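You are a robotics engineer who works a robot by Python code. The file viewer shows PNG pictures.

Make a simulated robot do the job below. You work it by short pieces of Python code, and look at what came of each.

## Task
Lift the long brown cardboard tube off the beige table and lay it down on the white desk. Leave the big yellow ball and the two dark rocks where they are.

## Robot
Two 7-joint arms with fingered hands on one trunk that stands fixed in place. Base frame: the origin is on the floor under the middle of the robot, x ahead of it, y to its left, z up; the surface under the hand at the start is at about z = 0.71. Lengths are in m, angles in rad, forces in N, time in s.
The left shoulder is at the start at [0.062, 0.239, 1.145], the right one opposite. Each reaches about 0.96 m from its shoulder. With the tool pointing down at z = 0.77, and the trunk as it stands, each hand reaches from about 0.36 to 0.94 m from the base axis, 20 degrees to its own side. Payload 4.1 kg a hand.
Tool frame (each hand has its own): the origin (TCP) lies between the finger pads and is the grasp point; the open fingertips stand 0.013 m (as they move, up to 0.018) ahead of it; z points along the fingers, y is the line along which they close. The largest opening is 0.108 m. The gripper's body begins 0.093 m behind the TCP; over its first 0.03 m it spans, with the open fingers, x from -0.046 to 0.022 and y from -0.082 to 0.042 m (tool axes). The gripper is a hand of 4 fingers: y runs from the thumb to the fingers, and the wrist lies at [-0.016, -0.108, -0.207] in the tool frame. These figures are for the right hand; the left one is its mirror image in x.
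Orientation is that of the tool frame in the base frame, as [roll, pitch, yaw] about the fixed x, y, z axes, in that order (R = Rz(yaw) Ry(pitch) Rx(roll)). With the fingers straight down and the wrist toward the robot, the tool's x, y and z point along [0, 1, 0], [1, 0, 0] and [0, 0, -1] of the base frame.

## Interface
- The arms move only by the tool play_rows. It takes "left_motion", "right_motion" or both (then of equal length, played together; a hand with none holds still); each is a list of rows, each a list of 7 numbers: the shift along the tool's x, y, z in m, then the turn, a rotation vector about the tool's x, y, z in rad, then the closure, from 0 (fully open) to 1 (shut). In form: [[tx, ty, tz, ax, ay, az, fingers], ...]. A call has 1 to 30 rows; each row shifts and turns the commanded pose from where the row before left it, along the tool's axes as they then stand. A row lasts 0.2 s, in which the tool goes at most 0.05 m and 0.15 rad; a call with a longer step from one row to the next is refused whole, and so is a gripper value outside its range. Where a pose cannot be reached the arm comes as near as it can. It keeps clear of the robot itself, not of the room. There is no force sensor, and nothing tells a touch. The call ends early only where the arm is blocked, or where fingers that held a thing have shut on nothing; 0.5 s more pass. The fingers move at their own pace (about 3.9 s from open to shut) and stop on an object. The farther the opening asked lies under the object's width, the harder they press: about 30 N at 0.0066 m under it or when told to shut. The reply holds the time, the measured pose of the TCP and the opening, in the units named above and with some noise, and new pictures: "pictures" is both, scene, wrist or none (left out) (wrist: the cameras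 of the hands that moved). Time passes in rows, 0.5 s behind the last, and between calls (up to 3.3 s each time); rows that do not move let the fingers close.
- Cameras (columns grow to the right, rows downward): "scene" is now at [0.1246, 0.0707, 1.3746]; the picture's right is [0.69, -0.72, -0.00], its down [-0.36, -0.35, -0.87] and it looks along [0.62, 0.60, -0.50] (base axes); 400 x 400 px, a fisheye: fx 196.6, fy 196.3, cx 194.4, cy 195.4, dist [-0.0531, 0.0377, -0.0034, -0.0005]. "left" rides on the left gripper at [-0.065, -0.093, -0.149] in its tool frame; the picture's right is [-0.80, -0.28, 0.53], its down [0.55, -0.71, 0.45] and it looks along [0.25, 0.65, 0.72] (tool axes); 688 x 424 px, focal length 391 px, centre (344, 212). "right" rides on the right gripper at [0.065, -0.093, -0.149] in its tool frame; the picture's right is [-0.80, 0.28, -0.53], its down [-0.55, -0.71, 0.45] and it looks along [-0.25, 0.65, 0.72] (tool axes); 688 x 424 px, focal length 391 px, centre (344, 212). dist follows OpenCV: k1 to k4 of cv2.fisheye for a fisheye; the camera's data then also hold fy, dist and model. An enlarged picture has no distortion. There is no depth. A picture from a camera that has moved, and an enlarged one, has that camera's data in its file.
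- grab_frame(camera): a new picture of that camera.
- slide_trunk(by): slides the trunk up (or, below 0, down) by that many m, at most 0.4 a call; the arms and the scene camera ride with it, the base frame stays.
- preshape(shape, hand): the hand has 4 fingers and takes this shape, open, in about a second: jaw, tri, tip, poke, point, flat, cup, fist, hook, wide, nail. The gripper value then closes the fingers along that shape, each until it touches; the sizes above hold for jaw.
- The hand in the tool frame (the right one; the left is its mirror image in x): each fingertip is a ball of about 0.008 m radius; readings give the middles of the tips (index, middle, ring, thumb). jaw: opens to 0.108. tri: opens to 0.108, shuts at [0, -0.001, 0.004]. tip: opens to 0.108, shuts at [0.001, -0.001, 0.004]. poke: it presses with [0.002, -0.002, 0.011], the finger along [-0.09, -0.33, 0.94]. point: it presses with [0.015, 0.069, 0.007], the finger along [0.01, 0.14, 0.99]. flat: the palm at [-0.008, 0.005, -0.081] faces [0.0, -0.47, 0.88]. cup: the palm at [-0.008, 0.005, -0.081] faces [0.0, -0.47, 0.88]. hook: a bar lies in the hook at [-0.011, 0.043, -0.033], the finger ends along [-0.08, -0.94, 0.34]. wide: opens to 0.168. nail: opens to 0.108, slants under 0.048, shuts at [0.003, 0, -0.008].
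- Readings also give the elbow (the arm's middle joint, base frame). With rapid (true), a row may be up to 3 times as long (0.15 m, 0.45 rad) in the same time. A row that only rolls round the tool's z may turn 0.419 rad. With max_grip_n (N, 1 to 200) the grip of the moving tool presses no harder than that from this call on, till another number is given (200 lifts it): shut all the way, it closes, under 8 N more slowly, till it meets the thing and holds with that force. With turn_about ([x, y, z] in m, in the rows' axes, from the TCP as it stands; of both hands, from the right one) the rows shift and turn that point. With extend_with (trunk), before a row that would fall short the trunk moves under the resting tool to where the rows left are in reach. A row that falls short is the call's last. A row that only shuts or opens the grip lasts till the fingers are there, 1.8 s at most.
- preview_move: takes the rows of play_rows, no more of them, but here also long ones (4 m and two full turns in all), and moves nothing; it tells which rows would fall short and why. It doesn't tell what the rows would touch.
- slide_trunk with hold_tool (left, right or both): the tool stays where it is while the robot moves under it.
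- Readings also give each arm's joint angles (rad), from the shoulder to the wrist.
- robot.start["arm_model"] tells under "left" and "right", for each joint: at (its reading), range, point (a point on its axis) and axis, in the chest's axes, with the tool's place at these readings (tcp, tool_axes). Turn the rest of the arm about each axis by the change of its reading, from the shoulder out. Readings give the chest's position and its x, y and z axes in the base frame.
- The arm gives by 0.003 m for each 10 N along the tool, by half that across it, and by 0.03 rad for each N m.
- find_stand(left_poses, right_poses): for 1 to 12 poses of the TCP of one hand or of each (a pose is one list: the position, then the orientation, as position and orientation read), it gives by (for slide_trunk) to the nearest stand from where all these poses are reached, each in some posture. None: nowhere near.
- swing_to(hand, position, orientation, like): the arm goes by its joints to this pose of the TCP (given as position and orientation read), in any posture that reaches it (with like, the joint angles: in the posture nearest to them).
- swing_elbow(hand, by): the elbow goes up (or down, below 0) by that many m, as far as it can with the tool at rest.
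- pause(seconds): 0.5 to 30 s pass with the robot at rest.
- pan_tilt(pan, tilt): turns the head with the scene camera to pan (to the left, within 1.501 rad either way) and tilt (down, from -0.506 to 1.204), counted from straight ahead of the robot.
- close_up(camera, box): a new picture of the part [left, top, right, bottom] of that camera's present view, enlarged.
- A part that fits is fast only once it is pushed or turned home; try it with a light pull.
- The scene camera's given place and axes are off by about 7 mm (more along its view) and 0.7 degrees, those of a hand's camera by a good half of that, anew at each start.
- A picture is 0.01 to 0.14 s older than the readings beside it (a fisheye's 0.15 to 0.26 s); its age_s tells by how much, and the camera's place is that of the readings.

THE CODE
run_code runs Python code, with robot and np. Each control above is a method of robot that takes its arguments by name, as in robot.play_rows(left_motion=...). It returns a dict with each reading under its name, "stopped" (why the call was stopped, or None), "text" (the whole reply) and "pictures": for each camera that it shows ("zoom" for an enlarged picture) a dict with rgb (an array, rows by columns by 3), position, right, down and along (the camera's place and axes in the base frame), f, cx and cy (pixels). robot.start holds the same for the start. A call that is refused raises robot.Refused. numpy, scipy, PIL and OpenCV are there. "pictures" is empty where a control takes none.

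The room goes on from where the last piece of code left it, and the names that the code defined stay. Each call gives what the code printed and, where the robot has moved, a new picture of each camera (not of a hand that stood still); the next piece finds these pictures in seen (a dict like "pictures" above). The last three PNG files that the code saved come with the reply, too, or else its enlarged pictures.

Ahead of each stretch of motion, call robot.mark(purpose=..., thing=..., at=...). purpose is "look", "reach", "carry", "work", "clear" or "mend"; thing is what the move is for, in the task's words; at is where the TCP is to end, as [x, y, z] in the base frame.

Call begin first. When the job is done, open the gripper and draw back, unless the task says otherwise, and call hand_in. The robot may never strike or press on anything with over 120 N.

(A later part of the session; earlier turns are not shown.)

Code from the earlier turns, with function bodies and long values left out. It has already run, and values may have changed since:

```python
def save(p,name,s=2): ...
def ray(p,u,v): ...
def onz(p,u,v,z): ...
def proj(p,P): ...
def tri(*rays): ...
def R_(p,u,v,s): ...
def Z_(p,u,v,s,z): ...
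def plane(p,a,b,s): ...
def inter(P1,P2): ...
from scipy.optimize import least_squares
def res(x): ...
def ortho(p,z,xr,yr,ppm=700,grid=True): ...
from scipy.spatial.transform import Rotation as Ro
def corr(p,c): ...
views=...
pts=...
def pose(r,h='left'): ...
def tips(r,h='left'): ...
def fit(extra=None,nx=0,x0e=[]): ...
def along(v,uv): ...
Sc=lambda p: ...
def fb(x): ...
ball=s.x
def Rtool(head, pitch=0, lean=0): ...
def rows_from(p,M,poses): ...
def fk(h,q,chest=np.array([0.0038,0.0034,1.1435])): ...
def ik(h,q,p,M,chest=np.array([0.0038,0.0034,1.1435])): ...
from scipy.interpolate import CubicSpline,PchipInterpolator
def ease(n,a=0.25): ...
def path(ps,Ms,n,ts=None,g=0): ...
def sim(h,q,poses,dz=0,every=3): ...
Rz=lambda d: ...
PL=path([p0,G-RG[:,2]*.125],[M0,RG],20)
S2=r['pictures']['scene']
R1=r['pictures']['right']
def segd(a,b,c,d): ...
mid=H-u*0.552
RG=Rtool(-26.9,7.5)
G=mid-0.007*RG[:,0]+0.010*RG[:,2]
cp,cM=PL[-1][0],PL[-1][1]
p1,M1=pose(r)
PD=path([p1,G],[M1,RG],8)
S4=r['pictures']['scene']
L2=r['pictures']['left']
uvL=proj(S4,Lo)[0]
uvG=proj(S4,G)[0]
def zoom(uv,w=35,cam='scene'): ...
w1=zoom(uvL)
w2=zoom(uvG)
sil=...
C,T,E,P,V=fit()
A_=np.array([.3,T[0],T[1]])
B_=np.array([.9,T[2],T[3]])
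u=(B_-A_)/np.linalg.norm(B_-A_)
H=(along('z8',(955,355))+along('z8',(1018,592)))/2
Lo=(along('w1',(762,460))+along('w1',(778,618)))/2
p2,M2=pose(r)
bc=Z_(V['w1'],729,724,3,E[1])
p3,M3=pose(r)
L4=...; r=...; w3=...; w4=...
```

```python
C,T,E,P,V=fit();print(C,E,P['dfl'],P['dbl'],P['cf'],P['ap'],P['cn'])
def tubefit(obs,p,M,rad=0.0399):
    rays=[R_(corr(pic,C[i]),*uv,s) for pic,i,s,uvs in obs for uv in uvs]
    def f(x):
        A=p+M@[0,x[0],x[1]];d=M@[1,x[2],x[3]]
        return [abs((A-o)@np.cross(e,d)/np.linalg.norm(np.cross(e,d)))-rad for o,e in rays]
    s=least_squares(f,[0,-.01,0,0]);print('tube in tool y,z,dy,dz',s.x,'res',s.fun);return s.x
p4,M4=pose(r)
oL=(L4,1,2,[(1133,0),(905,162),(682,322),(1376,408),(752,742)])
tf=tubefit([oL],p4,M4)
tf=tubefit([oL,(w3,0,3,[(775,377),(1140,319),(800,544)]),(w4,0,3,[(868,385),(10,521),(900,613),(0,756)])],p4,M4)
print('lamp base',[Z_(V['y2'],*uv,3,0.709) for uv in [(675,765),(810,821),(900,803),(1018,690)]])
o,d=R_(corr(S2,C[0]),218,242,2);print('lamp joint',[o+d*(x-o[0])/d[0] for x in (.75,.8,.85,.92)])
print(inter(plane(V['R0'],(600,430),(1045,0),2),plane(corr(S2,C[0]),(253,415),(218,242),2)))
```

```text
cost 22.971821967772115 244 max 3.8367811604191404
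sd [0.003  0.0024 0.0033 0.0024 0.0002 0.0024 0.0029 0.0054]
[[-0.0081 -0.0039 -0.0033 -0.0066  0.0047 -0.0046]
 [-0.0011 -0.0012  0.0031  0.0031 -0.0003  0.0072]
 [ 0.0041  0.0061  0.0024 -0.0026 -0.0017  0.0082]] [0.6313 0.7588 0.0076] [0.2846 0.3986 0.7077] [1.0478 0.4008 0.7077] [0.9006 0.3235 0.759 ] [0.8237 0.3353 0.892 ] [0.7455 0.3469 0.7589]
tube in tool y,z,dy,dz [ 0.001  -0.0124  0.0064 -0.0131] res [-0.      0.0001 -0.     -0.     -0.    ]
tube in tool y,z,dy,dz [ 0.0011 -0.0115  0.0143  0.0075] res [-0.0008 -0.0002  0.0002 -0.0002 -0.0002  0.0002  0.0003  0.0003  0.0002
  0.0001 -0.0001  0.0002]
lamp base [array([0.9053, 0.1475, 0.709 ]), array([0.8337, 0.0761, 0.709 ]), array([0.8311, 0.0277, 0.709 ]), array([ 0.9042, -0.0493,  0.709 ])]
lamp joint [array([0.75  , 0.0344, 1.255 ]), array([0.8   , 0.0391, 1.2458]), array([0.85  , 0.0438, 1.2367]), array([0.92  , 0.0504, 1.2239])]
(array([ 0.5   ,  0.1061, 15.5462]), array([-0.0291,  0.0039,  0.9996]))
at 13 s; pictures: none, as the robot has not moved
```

```python
F=np.array([.546,-.006,.709+.0399-.0115])
robot.mark(purpose='carry',thing='long brown cardboard tube',at=[float(v) for v in F])
r=robot.slide_trunk(by=0.15);print(r['text'])
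p5,M5=pose(r);dz=r['chest position'][2]-1.1435
def carry(n=30):
    W=np.array([[*p5,-26.85,7.2],[.52,.68,1.052,-50,4],[.56,.45,1.04,-82,1],[.56,.2,1.01,-118,0],[.548,.02,.97,-143.5,-.4],[*F[:2],.90,-146.7,-.4],[*F[:2],.82,-146.7,-.4]])
    d=np.linalg.norm(np.diff(W[:,:3],axis=0),axis=1);d[-2:]*=1.25;ts=np.r_[0,np.cumsum(d)]/d.sum()
    f=PchipInterpolator(ts,W)
    return [(w[:3],Rtool(w[3],w[4]),1) for w in f(ease(n,.17))]
PC=carry()
q=np.array(r['left_joint angles']);ch=np.array(r['chest position'])
_,_,psr,_=fk('right',r['right_joint angles'],ch);prr=np.array(r['right_position'])
a3=np.array
for p,M,g in PC:
    q,e,ps=ik('left',q,p,M,ch);c=p+M@[0,tf[0],tf[1]];d=M@[1,tf[2],tf[3]];lo=c+.548*d;hi=c-.548*d
    ax=fk('left',q,ch)[3];hs=ps[5]+ax[5]*0.07*np.sign(ax[5][2])
    cl=dict(pole=segd(lo,hi,a3([.927,.049,.75]),a3([.92,.05,1.23]))-.05,ridge=segd(lo,hi,P['ap'],P['ap']+[.13,.95,0])-.04,ball=segd(lo,hi,ball[:3],ball[:3])-.14,wall=1.047-max(lo[0],hi[0])-.024,
      axis=segd(lo,hi,a3([0,0,.5]),a3([0,0,1.3]))-.04,rh=segd(lo,hi,prr,psr[5])-.12,rarm=segd(lo,hi,psr[1],psr[3])-.13,larm=segd(lo,hi,ps[3],ps[5])-.11,shade=min(segd(ps[5],hs,a3([.65,-.02,1.37]),a3([.65,-.1,1.39])),segd(ps[5],p,a3([.65,-.02,1.37]),a3([.65,-.1,1.39])))-.125)
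    print(np.round(p,2),np.round(q,1),'e%.3f'%e,' '.join('%s %.2f'%kv for kv in cl.items()))
rc=rows_from(p5,M5,PC);print(np.linalg.norm(np.array(rc)[:,:3],axis=1).max(),np.linalg.norm(np.array(rc)[:,3:6],axis=1).max())
print(robot.preview_move(left_motion=rc)['text'])
```

```text
t: 15.9
left_position: [0.4841, 0.8649, 1.0505]
left_orientation: [-3.137, 0.125, 2.673]
left_finger_gap: 0.0642
left_shape: jaw
left_fingertips: [[-0.0088, 0.0433, 0.0037], [0.0094, 0.0437, 0.0041], [0.0275, 0.0451, 0.0003], [0.0051, -0.0434, 0.0032]]
left_joint angles: [0.051, 1.26, 0.227, 1.318, 0.801, -1.218, 0.88]
left_elbow: [0.1135, 0.6023, 1.186]
right_position: [0.5593, -0.4501, 1.1708]
right_orientation: [-3.139, 0.0, 1.57]
right_finger_gap: 0.1082
right_shape: jaw
right_fingertips: [[0.0085, 0.0604, 0.0037], [-0.0099, 0.0615, 0.0042], [-0.0277, 0.0627, 0.0004], [-0.0062, -0.0614, 0.0024]]
right_joint angles: [1.23, 1.841, -1.278, 2.229, 1.274, -0.88, 0.885]
right_elbow: [0.1316, -0.6021, 1.4133]
trunk travel left (down, up): [-0.8, 0.14]
chest position: [0.0034, 0.0026, 1.2938]
chest axes: [[1.0, 0.0, -0.003], [0.0, 1.0, -0.0016], [0.003, 0.0016, 1.0]]
head pan, tilt: [1.0, 0.548]
[0.49 0.86 1.05] [ 0.1  1.3  0.2  1.3  0.8 -1.2  0.9] e0.000 pole 0.50 ridge 0.19 ball 0.12 wall 0.06 axis 0.95 rh 1.01 rarm 1.04 larm 0.11 shade 0.72
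[0.49 0.84 1.05] [ 0.   1.2  0.2  1.4  0.8 -1.2  0.9] e0.000 pole 0.47 ridge 0.18 ball 0.12 wall 0.07 axis 0.93 rh 0.97 rarm 1.02 larm 0.11 shade 0.71
[0.49 0.81 1.05] [-0.   1.2  0.2  1.5  0.8 -1.3  0.9] e0.000 pole 0.41 ridge 0.18 ball 0.11 wall 0.08 axis 0.91 rh 0.92 rarm 0.99 larm 0.11 shade 0.69
[0.5  0.78 1.05] [-0.   1.2  0.2  1.6  0.8 -1.3  0.9] e0.000 pole 0.35 ridge 0.18 ball 0.11 wall 0.09 axis 0.88 rh 0.85 rarm 0.94 larm 0.11 shade 0.66
[0.51 0.74 1.05] [-0.   1.2  0.2  1.7  0.8 -1.3  0.9] e0.000 pole 0.27 ridge 0.17 ball 0.10 wall 0.11 axis 0.85 rh 0.77 rarm 0.89 larm 0.11 shade 0.63
[0.52 0.7  1.05] [-0.   1.2  0.2  1.8  0.8 -1.3  0.9] e0.000 pole 0.20 ridge 0.17 ball 0.10 wall 0.14 axis 0.81 rh 0.70 rarm 0.84 larm 0.11 shade 0.60
[0.52 0.66 1.05] [-0.   1.2  0.2  1.9  0.8 -1.3  0.9] e0.000 pole 0.14 ridge 0.17 ball 0.10 wall 0.17 axis 0.78 rh 0.62 rarm 0.78 larm 0.11 shade 0.56
[0.53 0.62 1.05] [-0.   1.2  0.1  1.9  0.8 -1.3  0.9] e0.000 pole 0.10 ridge 0.18 ball 0.11 wall 0.20 axis 0.74 rh 0.55 rarm 0.72 larm 0.11 shade 0.53
[0.54 0.58 1.05] [ 0.   1.2  0.1  2.   0.8 -1.3  0.9] e0.000 pole 0.10 ridge 0.20 ball 0.12 wall 0.24 axis 0.70 rh 0.47 rarm 0.67 larm 0.11 shade 0.50
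[0.55 0.54 1.05] [ 0.1  1.2  0.   2.1  0.8 -1.4  0.9] e0.000 pole 0.13 ridge 0.21 ball 0.14 wall 0.28 axis 0.67 rh 0.40 rarm 0.61 larm 0.11 shade 0.47
[0.56 0.51 1.04] [ 0.1  1.2 -0.1  2.1  0.8 -1.4  0.8] e0.000 pole 0.18 ridge 0.23 ball 0.16 wall 0.32 axis 0.63 rh 0.34 rarm 0.56 larm 0.11 shade 0.44
[0.56 0.47 1.04] [ 0.2  1.2 -0.1  2.2  0.8 -1.4  0.8] e0.000 pole 0.24 ridge 0.25 ball 0.18 wall 0.37 axis 0.59 rh 0.28 rarm 0.50 larm 0.11 shade 0.42
[0.56 0.43 1.04] [ 0.2  1.1 -0.2  2.2  0.8 -1.4  0.8] e0.000 pole 0.29 ridge 0.26 ball 0.20 wall 0.43 axis 0.55 rh 0.23 rarm 0.45 larm 0.11 shade 0.39
[0.56 0.39 1.03] [ 0.3  1.1 -0.3  2.2  0.8 -1.4  0.8] e0.000 pole 0.32 ridge 0.27 ball 0.23 wall 0.44 axis 0.51 rh 0.19 rarm 0.39 larm 0.11 shade 0.36
[0.56 0.35 1.03] [ 0.3  1.1 -0.3  2.3  0.8 -1.4  0.7] e0.000 pole 0.35 ridge 0.26 ball 0.27 wall 0.39 axis 0.47 rh 0.17 rarm 0.35 larm 0.11 shade 0.34
[0.56 0.31 1.03] [ 0.4  1.  -0.4  2.3  0.8 -1.4  0.7] e0.000 pole 0.36 ridge 0.21 ball 0.31 wall 0.33 axis 0.43 rh 0.17 rarm 0.30 larm 0.11 shade 0.31
[0.56 0.27 1.02] [ 0.4  1.  -0.5  2.3  0.8 -1.4  0.7] e0.000 pole 0.36 ridge 0.16 ball 0.35 wall 0.28 axis 0.40 rh 0.18 rarm 0.27 larm 0.11 shade 0.29
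[0.56 0.23 1.01] [ 0.5  0.9 -0.5  2.3  0.7 -1.4  0.6] e0.000 pole 0.35 ridge 0.11 ball 0.40 wall 0.23 axis 0.37 rh 0.20 rarm 0.24 larm 0.11 shade 0.26
[0.56 0.19 1.01] [ 0.5  0.9 -0.6  2.3  0.7 -1.4  0.6] e0.000 pole 0.33 ridge 0.09 ball 0.44 wall 0.18 axis 0.35 rh 0.23 rarm 0.22 larm 0.11 shade 0.23
[0.56 0.14 1.  ] [ 0.6  0.8 -0.7  2.3  0.7 -1.4  0.6] e0.000 pole 0.30 ridge 0.08 ball 0.50 wall 0.13 axis 0.32 rh 0.27 rarm 0.20 larm 0.11 shade 0.20
[0.55 0.1  0.99] [ 0.6  0.7 -0.8  2.2  0.7 -1.4  0.5] e0.000 pole 0.25 ridge 0.07 ball 0.56 wall 0.09 axis 0.30 rh 0.29 rarm 0.19 larm 0.11 shade 0.17
[0.55 0.06 0.99] [ 0.7  0.6 -0.8  2.2  0.7 -1.4  0.5] e0.000 pole 0.20 ridge 0.07 ball 0.61 wall 0.06 axis 0.28 rh 0.31 rarm 0.19 larm 0.11 shade 0.14
[0.55 0.03 0.97] [ 0.7  0.6 -0.9  2.1  0.7 -1.3  0.4] e0.000 pole 0.15 ridge 0.09 ball 0.64 wall 0.03 axis 0.27 rh 0.31 rarm 0.20 larm 0.11 shade 0.13
[0.55 0.01 0.96] [ 0.7  0.6 -0.9  2.1  0.7 -1.3  0.4] e0.000 pole 0.13 ridge 0.10 ball 0.66 wall 0.02 axis 0.26 rh 0.32 rarm 0.22 larm 0.11 shade 0.13
[ 0.55 -0.    0.92] [ 0.7  0.5 -0.9  2.   0.7 -1.2  0.3] e0.000 pole 0.11 ridge 0.10 ball 0.67 wall 0.02 axis 0.26 rh 0.33 rarm 0.25 larm 0.11 shade 0.15
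[ 0.55 -0.01  0.89] [ 0.6  0.5 -1.   2.   0.6 -1.2  0.3] e0.000 pole 0.11 ridge 0.10 ball 0.67 wall 0.01 axis 0.26 rh 0.35 rarm 0.28 larm 0.11 shade 0.18
[ 0.55 -0.01  0.86] [ 0.6  0.5 -1.   1.9  0.6 -1.1  0.3] e0.000 pole 0.11 ridge 0.10 ball 0.67 wall 0.01 axis 0.26 rh 0.36 rarm 0.31 larm 0.11 shade 0.21
[ 0.55 -0.01  0.84] [ 0.6  0.5 -1.   1.9  0.6 -1.1  0.3] e0.000 pole 0.11 ridge 0.11 ball 0.67 wall 0.01 axis 0.26 rh 0.38 rarm 0.33 larm 0.11 shade 0.23
[ 0.55 -0.01  0.83] [ 0.6  0.5 -1.   1.8  0.6 -1.   0.2] e0.000 pole 0.11 ridge 0.11 ball 0.67 wall 0.01 axis 0.26 rh 0.39 rarm 0.34 larm 0.11 shade 0.24
[ 0.55 -0.01  0.82] [ 0.6  0.5 -1.   1.8  0.6 -1.   0.2] e0.000 pole 0.11 ridge 0.11 ball 0.67 wall 0.01 axis 0.26 rh 0.39 rarm 0.35 larm 0.11 shade 0.25
0.04663041449938697 0.11498734546250754
every row is in reach
left fingertips at the last pose, as now bent (base frame): [[0.561, -0.047, 0.813], [0.576, -0.038, 0.813], [0.592, -0.029, 0.818], [0.525, 0.033, 0.815]]
at 16 s; pictures: scene, right, left
```

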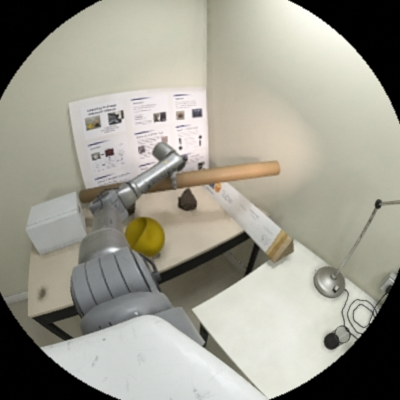

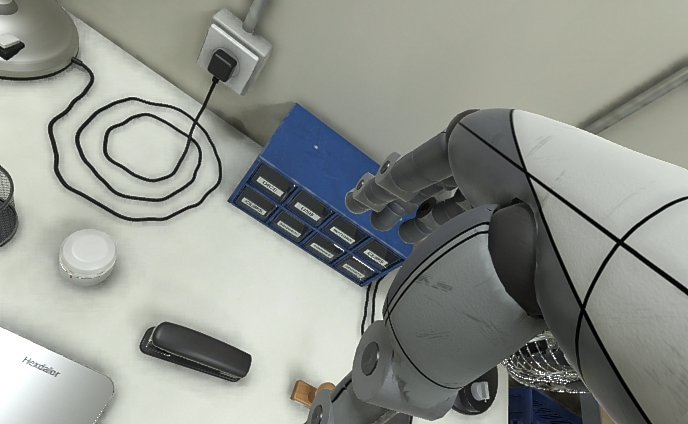

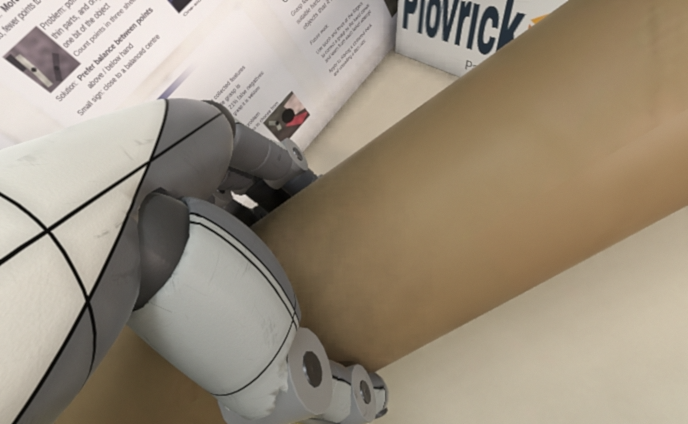

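```python
S6=seen['scene']
F=np.array([.536,-.013,.709+.0399-.0115])
def carry(n=30):
    W=np.array([[*p5,-26.85,7.2],[.52,.68,1.05,-50,4],[.555,.45,1.04,-82,1],[.55,.2,1.01,-118,0],[.538,.015,.97,-142.3,-.3],[*F[:2],.90,-145.3,-.3],[*F[:2],.81,-145.3,-.3]])
    d=np.linalg.norm(np.diff(W[:,:3],axis=0),axis=1);d[-2:]*=1.25;ts=np.r_[0,np.cumsum(d)]/d.sum()
    f=PchipInterpolator(ts,W)
    return [(w[:3],Rtool(w[3],w[4]),1) for w in f(ease(n,.17))]
PC=carry();rc=rows_from(p5,M5,PC)
wall=min(1.047-.024-max(abs(.548*(M@[1,tf[2],tf[3]])[0])+p[0],0) for p,M,g in PC)
pv=robot.preview_move(left_motion=rc)['text'];print(wall,np.linalg.norm(np.array(rc)[:,:3],axis=1).max(),pv)
if wall>0.028 and pv.startswith('every'):
    robot.mark(purpose='carry',thing='long brown cardboard tube',at=[float(v) for v in F])
    S7=robot.pan_tilt(pan=0.0,tilt=0.85)['pictures']['scene']
    r=robot.play_rows(left_motion=rc,pictures='both');print(r['text'])
    S8=r['pictures']['scene'];L5=r['pictures']['left'];p6,M6=pose(r)
    d=M6@[1,tf[2],tf[3]]
    w5=zoom(proj(S8,p6+.45*d)[0]);w6=zoom(proj(S8,p6-.33*d)[0],45)
    save(w5,'a.png',3);save(w6,'b.png',3);save(L5,'c.png',2)
```

```text
0.03198058028859807 0.046722223304613 every row is in reach
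left fingertips at the last pose, as now bent (base frame): [[0.552, -0.053, 0.803], [0.567, -0.044, 0.803], [0.583, -0.034, 0.808], [0.515, 0.026, 0.804]]
t: 24.8
left_position: [0.5348, -0.0131, 0.8076]
left_orientation: [-3.138, -0.012, 0.602]
left_finger_gap: 0.0638
left_shape: jaw
left_fingertips: [[-0.0088, 0.0433, 0.0037], [0.01, 0.043, 0.0041], [0.0275, 0.0451, 0.0003], [0.0051, -0.0434, 0.0032]]
left_joint angles: [0.536, 0.463, -1.051, 1.852, 0.501, -1.042, 0.293]
left_elbow: [0.2895, 0.3692, 0.9989]
right_position: [0.559, -0.4542, 1.1709]
right_orientation: [-3.141, -0.001, 1.57]
right_finger_gap: 0.1082
right_shape: jaw
right_fingertips: [[0.0085, 0.0604, 0.0037], [-0.0099, 0.0615, 0.0042], [-0.0277, 0.0627, 0.0004], [-0.0062, -0.0614, 0.0024]]
right_joint angles: [1.234, 1.845, -1.274, 2.232, 1.276, -0.883, 0.885]
right_elbow: [0.1285, -0.602, 1.4141]
left joints allow a turn about the tool's z of: [3.665, -1.396]
trunk travel left (down, up): [-0.8, 0.14]
chest position: [0.0045, -0.0025, 1.293]
chest axes: [[1.0, 0.0, -0.0036], [0.0, 1.0, 0.0015], [0.0036, -0.0015, 1.0]]
head pan, tilt: [0.0, 0.85]
at 25 s; pictures: scene, left, a.png, b.png, c.png
```

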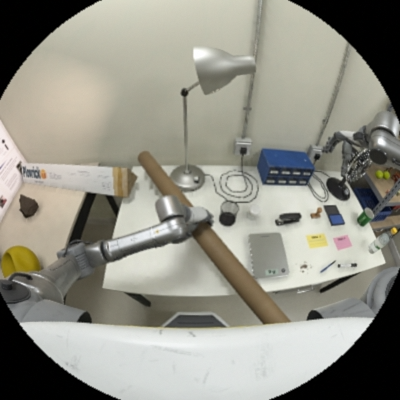

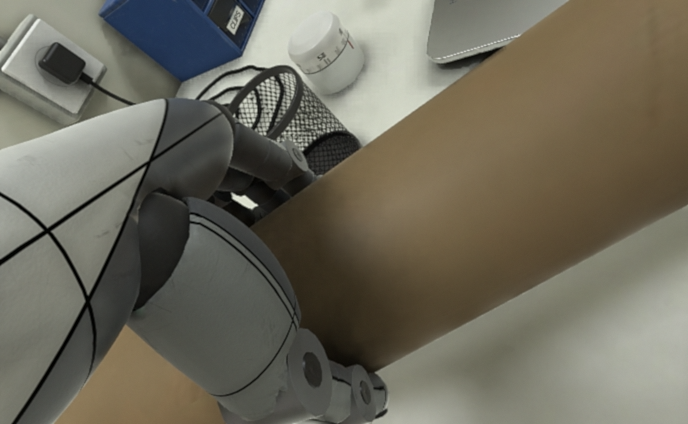

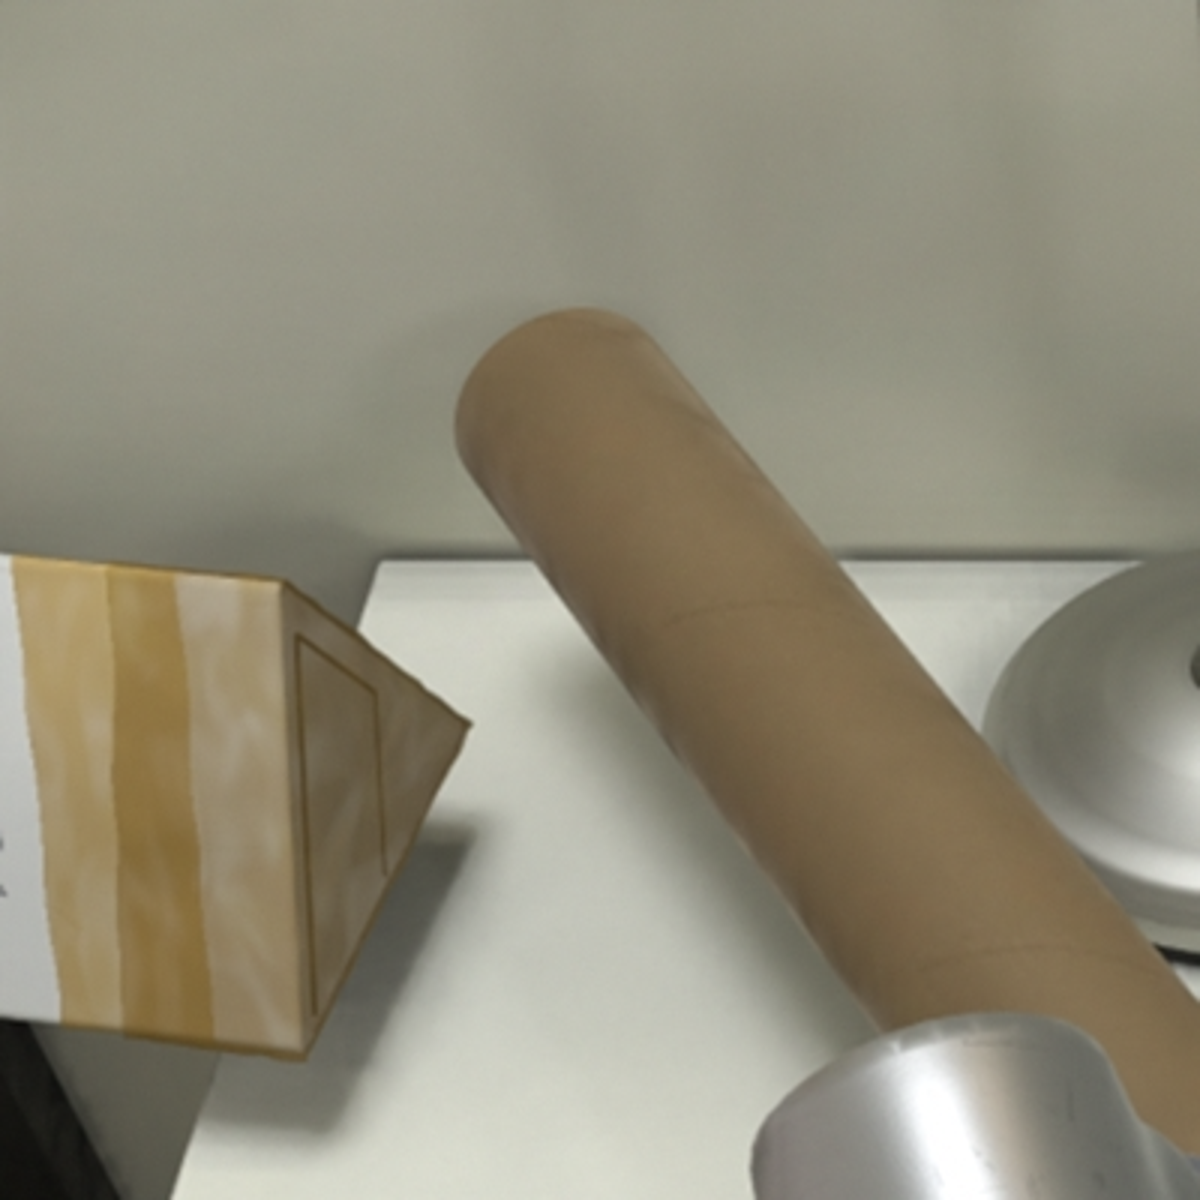

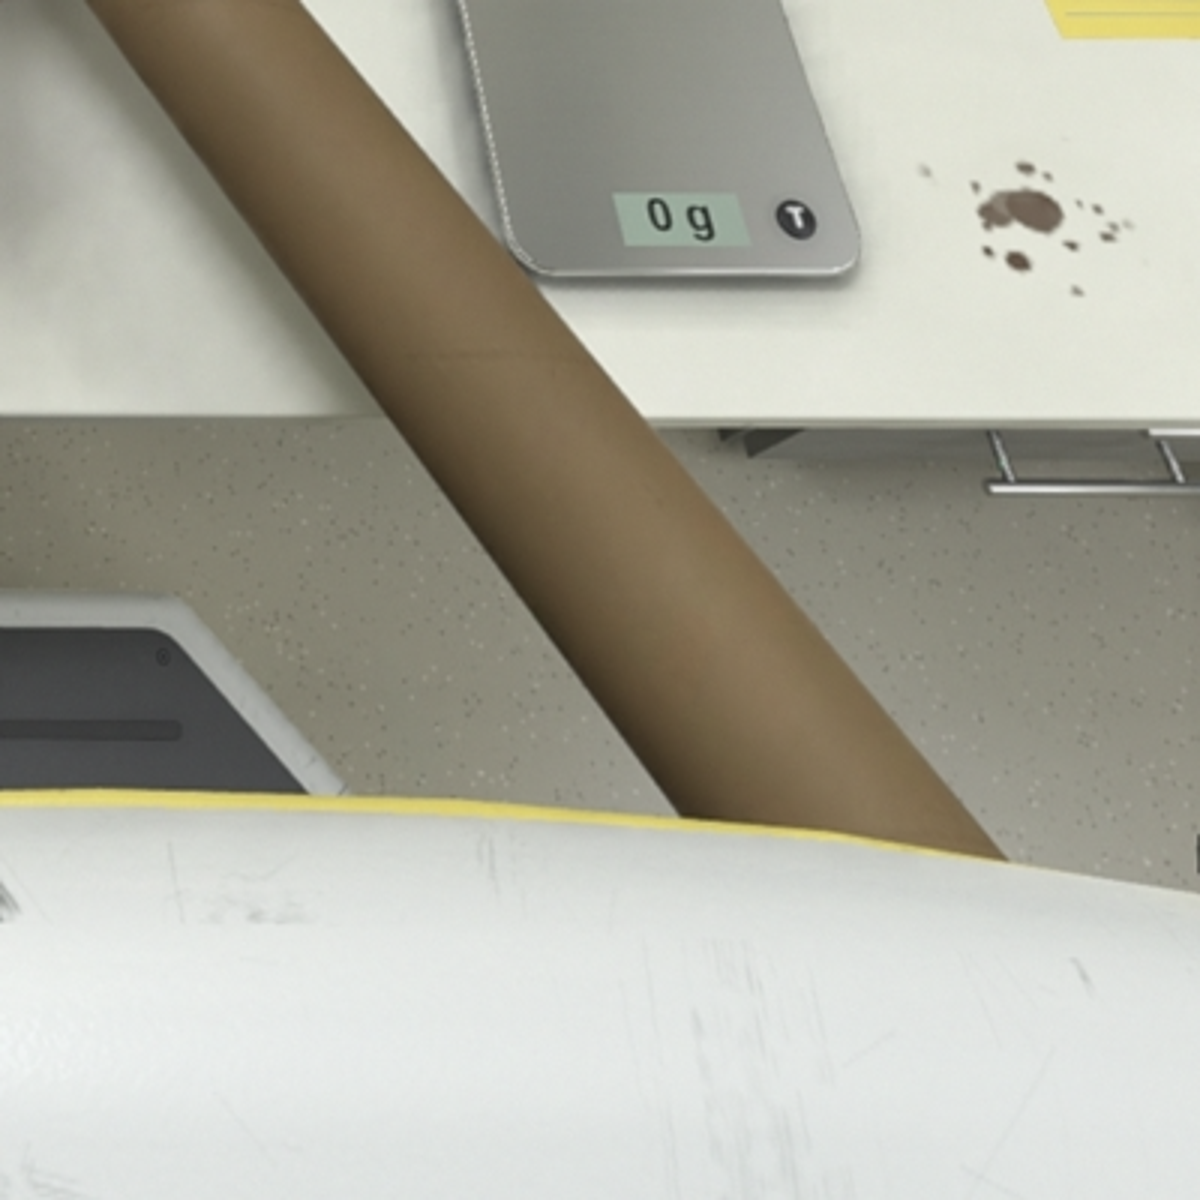

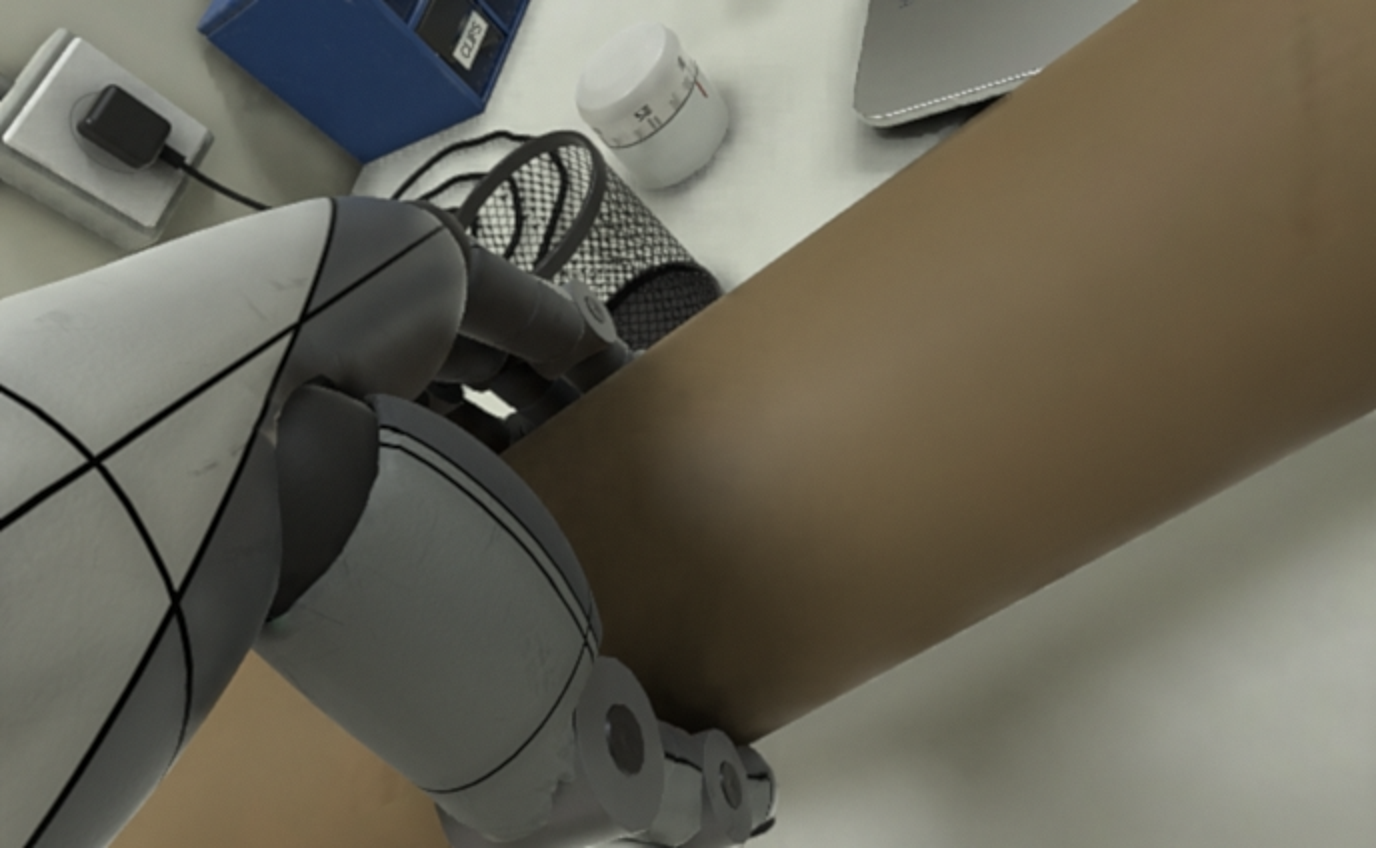

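```python
oL=(L5,1,2,[(1138,0),(723,294),(1376,409),(752,742)])
tf=tubefit([oL,(w5,0,3,[(645,329),(837,560),(1198,992),(462,462),(533,560),(881,1030)]),(w6,0,3,[(85,0),(387,415),(682,816),(301,0),(644,418),(1009,860)])],p6,M6)
c=p6+M6@[0,tf[0],tf[1]];d=M6@[1,tf[2],tf[3]];d/=np.linalg.norm(d);print(c,d)
w5c=corr(w5,C[0]);w6c=corr(w6,C[0])
n=np.array([-d[1],d[0],0])
for nm,X in [('carton',Z_(w5c,472,723,3,.759)),('lamp',Z_(w5c,1155,955,3,.709)),('lampc',np.array([.927,.049,.71])),('scale',Z_(w6c,522,262,3,.725)),('dbl',Z_(w5c,381,561,3,.709))]: print(nm,X,(X-c)@n)
for uv in [(642,326),(461,460)]:
    X,_=tri(R_(w5c,*uv,3),(c,d));print((X-c)@d,c+d*((X-c)@d))
# desk height from near views
print('cabinet corner',tri(R_(corr(L5,C[1]),483,112,2),R_(corr(R1,C[2]),259,155,1)))
print('dbl',tri(R_(w5c,381,561,3),R_(V['R0'],240,127,2),R_(V['y2'],231,708,3)))
```

```text
tube in tool y,z,dy,dz [ 0.0005 -0.0114  0.0029 -0.0216] res [ 0.     -0.0001  0.0006  0.0004 -0.0005 -0.      0.0012  0.0001  0.0003
 -0.0007 -0.0003  0.0003 -0.0001  0.0002 -0.0002  0.0001]
[ 0.535  -0.0136  0.819 ] [0.8254 0.5635 0.0336]
carton [0.9001 0.3238 0.759 ] 0.07278595937572321
lamp [0.8352 0.0812 0.709 ] -0.09091909167806085
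lampc [0.927 0.049 0.71 ] -0.16919531131347068
scale [ 0.3458 -0.2403  0.725 ] -0.08051481951918678
dbl [1.0453 0.4003 0.709 ] 0.05415394989813857
0.5448141068513032 [0.9847 0.2934 0.8373]
0.5442040504930424 [0.9842 0.293  0.8373]
cabinet corner (array([ 0.8802, -0.3854,  0.7147]), [np.float64(0.0002679712807267423), np.float64(0.00026797128072678615)])
dbl (array([1.0493, 0.4018, 0.706 ]), [np.float64(0.00040304547149750655), np.float64(0.000186999708100863), np.float64(0.0002535286067954092)])
at 25 s; pictures: none, as the robot has not moved
```

```python
sets=[(p4,M4,[(L4,1,2,[(1133,0),(905,162),(682,322),(1376,408),(752,742)]),(w3,0,3,[(775,377),(1140,319),(800,544)]),(w4,0,3,[(868,385),(10,521),(900,613),(0,756)])]),
(p6,M6,[oL,(w5,0,3,[(645,329),(837,560),(1198,992),(462,462),(533,560),(881,1030)]),(w6,0,3,[(85,0),(387,415),(682,816),(301,0),(644,418),(1009,860)])])]
def f(x):
    o=list(x[5:17]/np.array([.003]*3+[.003]*3+[.004]*3+[.003]*3))+list(x[17:23]/.004)+[(x[4]-.04)/.0005]
    for k,(p,M,obs) in enumerate(sets):
        for pic,i,s,uvs in obs:
            Mk=M if i==1 else M@Ro.from_rotvec(x[17+3*k:20+3*k]).as_matrix()
            A=p+Mk@[0,x[0],x[1]];dd=Mk@[1,x[2],x[3]]
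            pc=corr(pic,C[i]+x[5+6*i:11+6*i])
            for uv in uvs:
                oo,e=R_(pc,*uv,s);nn=np.cross(e,dd);o.append((abs((A-oo)@nn/np.linalg.norm(nn))-x[4])/(.0003 if i else .0005))
    return o
s=least_squares(f,np.r_[0,-.011,0,0,.04,np.zeros(18)],x_scale=.01);print(s.x,s.cost,np.sqrt(np.diag(np.linalg.inv(s.jac.T@s.jac)))[:5])
Mk=M6@Ro.from_rotvec(s.x[20:23]).as_matrix();print(Mk@[1,s.x[2],s.x[3]],M6@[1,s.x[2],s.x[3]])
g=robot.grab_frame(camera='right');save(g['pictures']['right'],'a.png',1)
```

```text
[-0.0002 -0.0112  0.0078 -0.0073  0.04   -0.0018 -0.0001  0.0029  0.0001
 -0.0006  0.0002  0.0001  0.0014 -0.0024  0.0004  0.0007 -0.0004  0.
 -0.007  -0.0024 -0.      0.0041  0.0007] 33.492270526038446 [0.0026 0.0028 0.0038 0.0042 0.0002]
[0.8289 0.559  0.0233] [0.8285 0.5597 0.0193]
at 25 s; pictures: a.png
```

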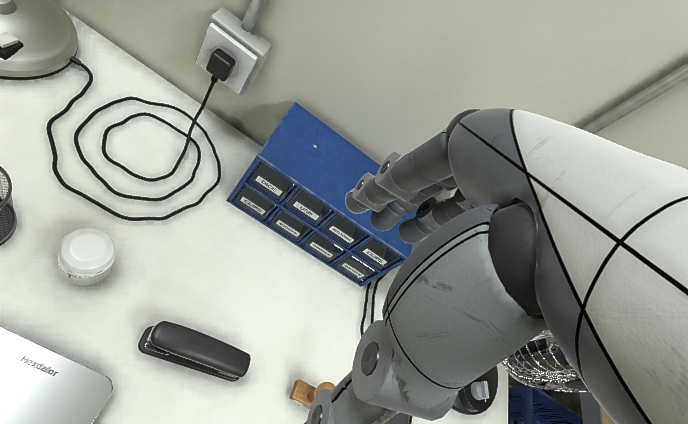

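```python
Mf=M6@Ro.from_rotvec([0,-0.023,0]).as_matrix()
Mh=M6@Ro.from_rotvec([0,-0.012,0]).as_matrix()
zs=[.007,.021,.037,.051,.060,.066,.070,.073]
PP=[(p6-[0,0,z],Mh if i==0 else Mf,1) for i,z in enumerate(zs)]
robot.mark(purpose='carry',thing='long brown cardboard tube',at=[float(v) for v in PP[-1][0]])
r=robot.play_rows(left_motion=rows_from(p6,M6,PP),pictures='both');print(r['text']);print(PP[-1][0],Ro.from_matrix(Mf).as_euler('xyz'))
S9=r['pictures']['scene'];L6=r['pictures']['left'];p7,M7=pose(r)
uvA=proj(S9,p7+.45*d)[0];uvB=proj(S9,p7-.27*d)[0]
w7=zoom(uvA);w8=zoom(uvB,45)
save(w7,'a.png',3);save(w8,'b.png',3);save(L6,'c.png',2)
```

```text
t: 26.9
left_position: [0.5353, -0.0136, 0.74]
left_orientation: [-3.138, 0.006, 0.602]
left_finger_gap: 0.0637
left_shape: jaw
left_fingertips: [[-0.0093, 0.0415, 0.0042], [0.01, 0.043, 0.0041], [0.0275, 0.0451, 0.0003], [0.0051, -0.0434, 0.0032]]
left_joint angles: [0.49, 0.414, -1.079, 1.665, 0.494, -0.88, 0.222]
left_elbow: [0.2752, 0.353, 0.9845]
right_position: [0.5583, -0.4544, 1.1711]
right_orientation: [-3.141, -0.001, 1.57]
right_finger_gap: 0.1082
right_shape: jaw
right_fingertips: [[0.0085, 0.0604, 0.0037], [-0.0099, 0.0615, 0.0042], [-0.0277, 0.0627, 0.0004], [-0.0062, -0.0614, 0.0024]]
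right_joint angles: [1.232, 1.841, -1.274, 2.231, 1.276, -0.883, 0.885]
right_elbow: [0.1317, -0.6011, 1.4161]
left joints allow a turn about the tool's z of: [3.316, -1.222]
trunk travel left (down, up): [-0.8, 0.14]
chest position: [0.0018, -0.0012, 1.2909]
chest axes: [[1.0, 0.0002, -0.0022], [-0.0002, 1.0, 0.0012], [0.0022, -0.0012, 1.0]]
head pan, tilt: [0.0, 0.85]
[ 0.5348 -0.0131  0.7346] [-3.138   0.011   0.6021]
at 27 s; pictures: scene, left, a.png, b.png, c.png
```

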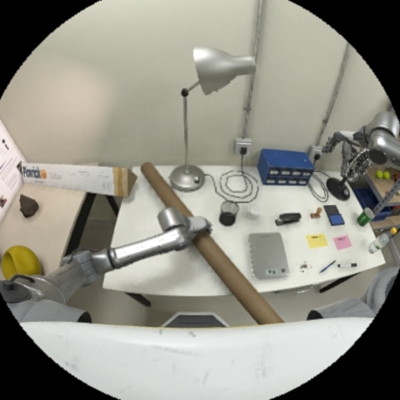

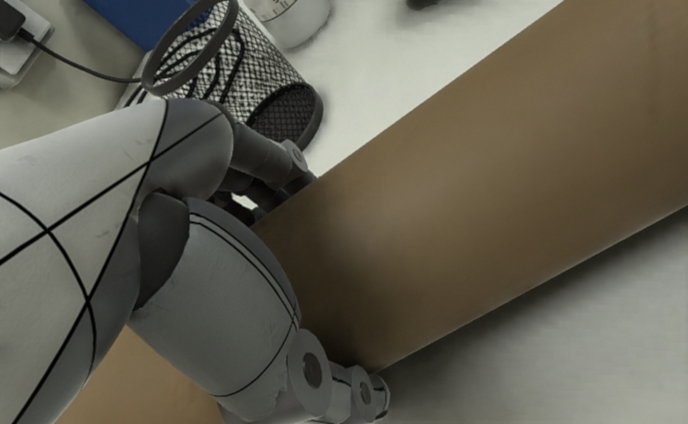

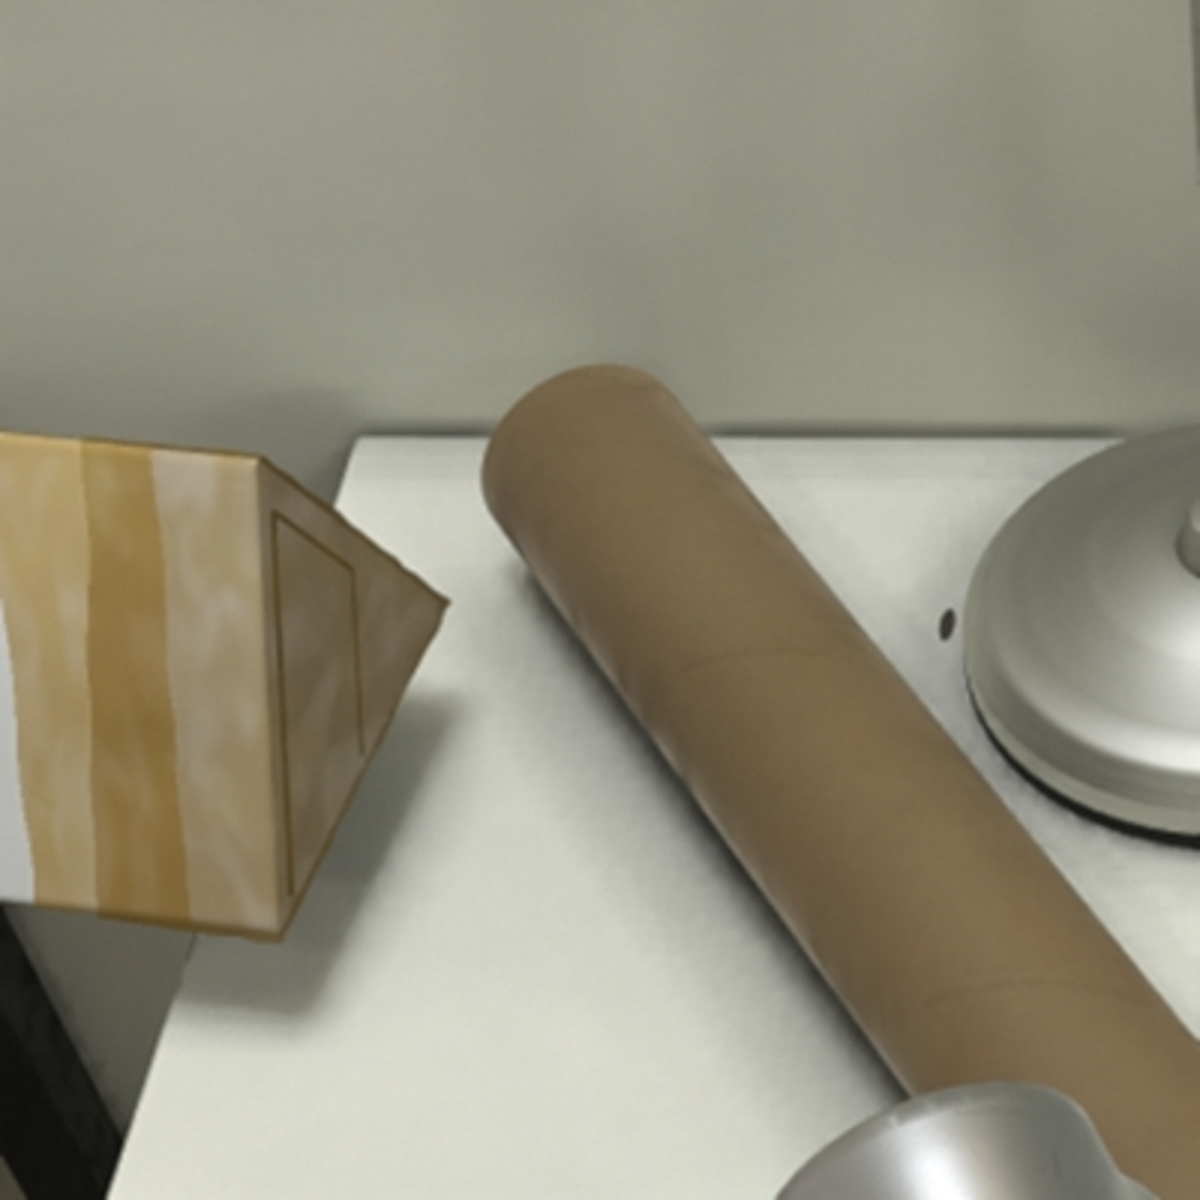

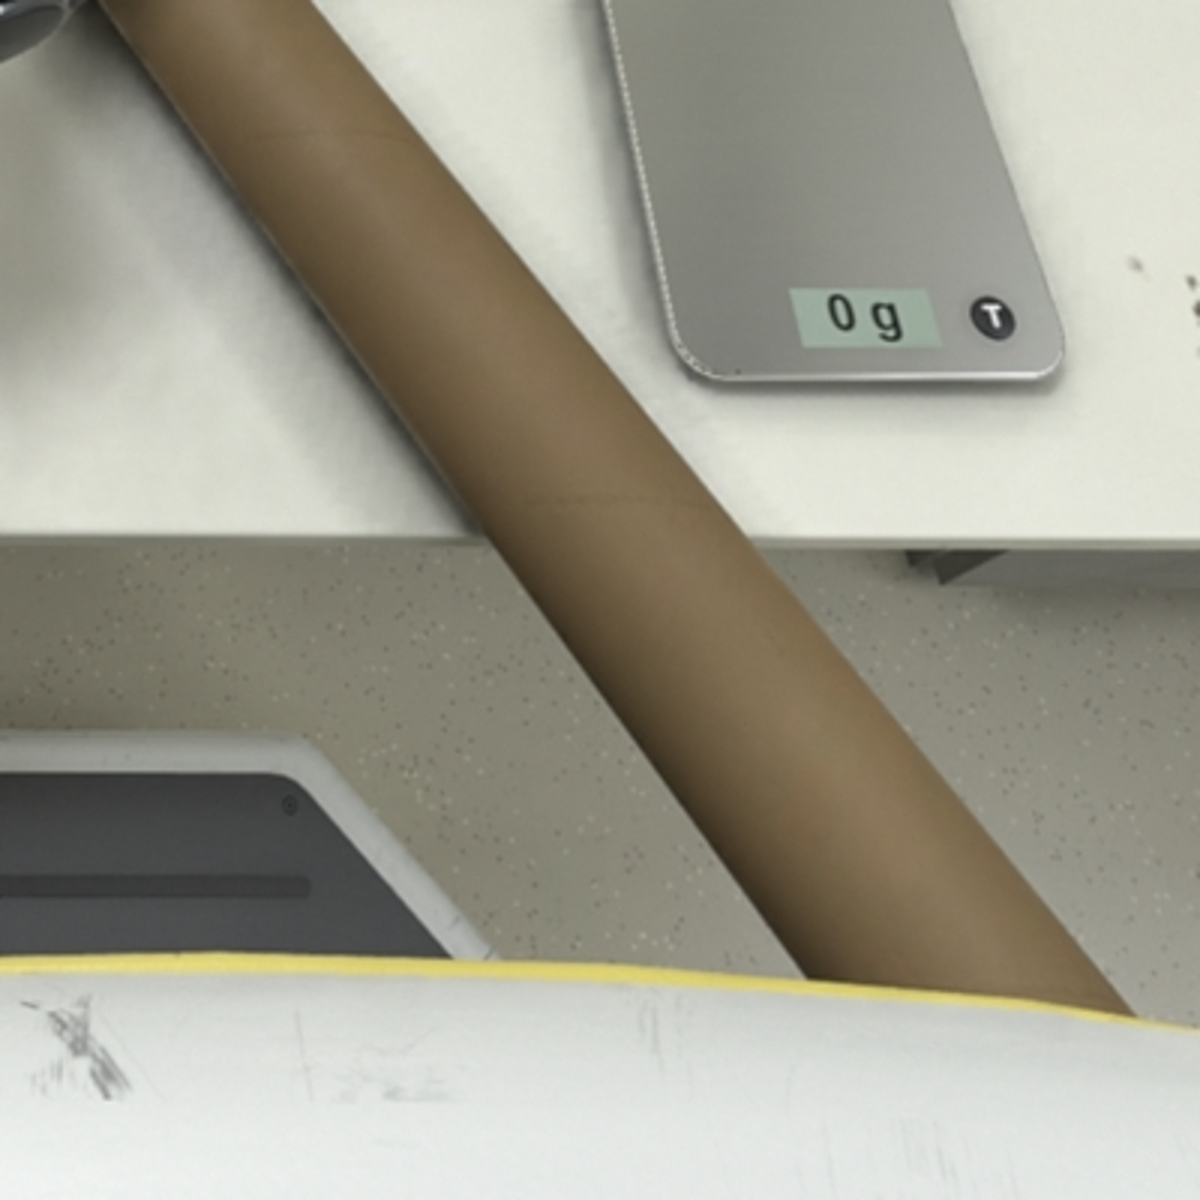

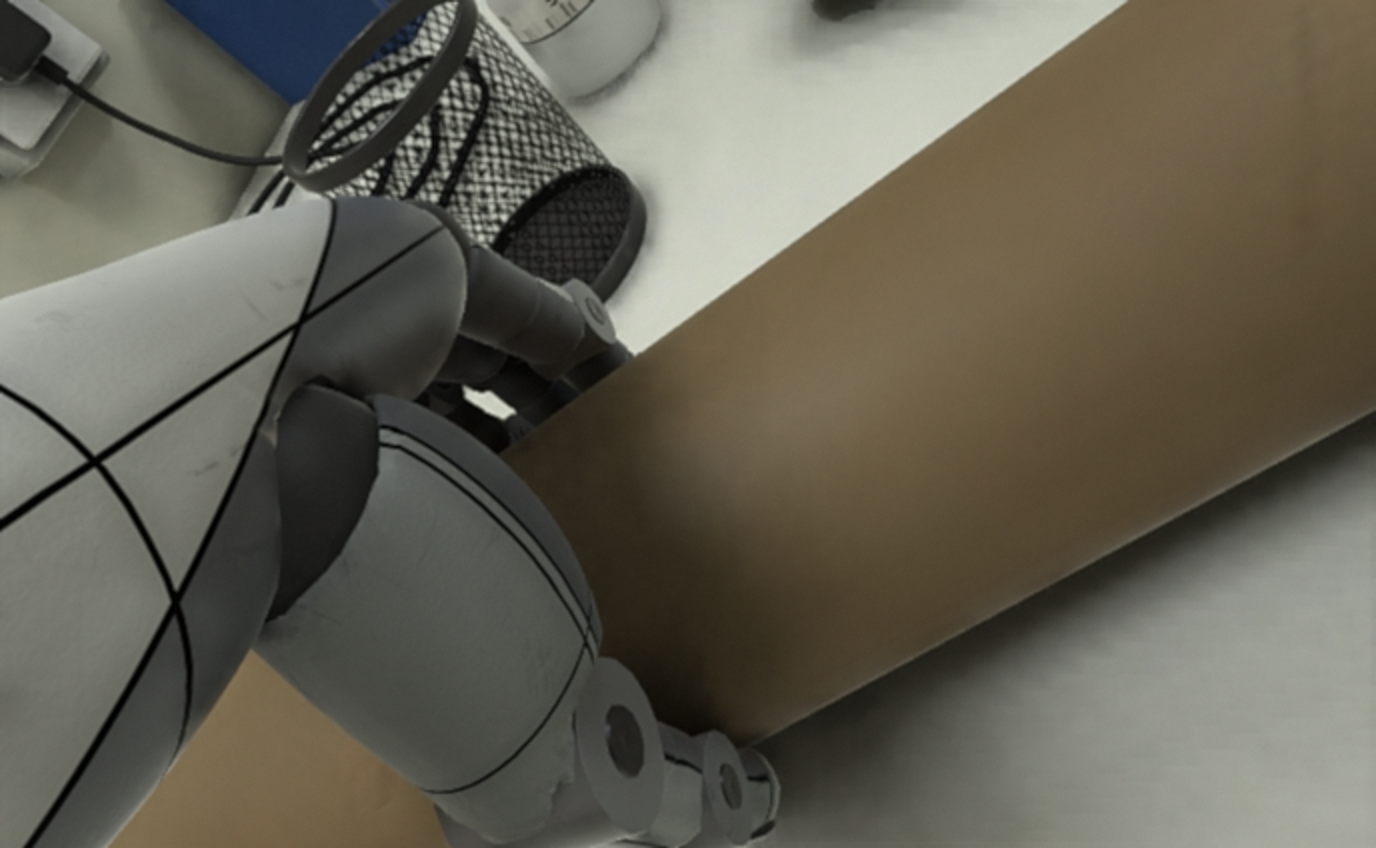

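```python
UP=p7+[-0.03,0.04,0.17]
robot.mark(purpose='clear',thing='long brown cardboard tube',at=[float(v) for v in UP])
rows=[[0,0,-.002,0,0,0,.44],[0,0,-.001,0,0,0,.40]]+[[0,0,-.0002,0,0,0,g] for g in (.365,.33,.295,.26,.225,.19,.14)]+[[0,0,0,0,0,0,0]]
r=robot.play_rows(left_motion=rows,pictures='both');print(r['text'])
L7=r['pictures']['left'];p8,M8=pose(r)
w9=zoom(uvA);w10=zoom(uvB,45)
L8=robot.grab_frame(camera='left')['pictures']['left']
save(np.hstack([w7['rgb'],w9['rgb']]),'a.png',2);save(np.hstack([w8['rgb'],w10['rgb']]),'b.png',2);save(np.hstack([L7['rgb'],L8['rgb']]),'c.png',1)
```

```text
t: 30.6
left_position: [0.5343, -0.0137, 0.7384]
left_orientation: [-3.141, 0.01, 0.603]
left_finger_gap: 0.1033
left_shape: jaw
left_fingertips: [[-0.0092, 0.0633, 0.0036], [0.009, 0.0622, 0.0039], [0.028, 0.0618, 0.0006], [0.0072, -0.0601, 0.0019]]
left_joint angles: [0.489, 0.414, -1.079, 1.667, 0.492, -0.88, 0.222]
left_elbow: [0.2746, 0.3532, 0.9832]
right_position: [0.5587, -0.4546, 1.1711]
right_orientation: [-3.141, -0.001, 1.57]
right_finger_gap: 0.1082
right_shape: jaw
right_fingertips: [[0.0085, 0.0604, 0.0037], [-0.0099, 0.0615, 0.0042], [-0.0277, 0.0627, 0.0004], [-0.0062, -0.0614, 0.0024]]
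right_joint angles: [1.234, 1.843, -1.274, 2.232, 1.276, -0.883, 0.885]
right_elbow: [0.1317, -0.6011, 1.4161]
left joints allow a turn about the tool's z of: [3.316, -1.396]
trunk travel left (down, up): [-0.8, 0.14]
chest position: [0.0037, -0.002, 1.2921]
chest axes: [[1.0, 0.0, -0.0031], [0.0, 1.0, 0.0015], [0.0031, -0.0015, 1.0]]
head pan, tilt: [0.0, 0.85]
at 31 s; pictures: scene, left, a.png, b.png, c.png
```

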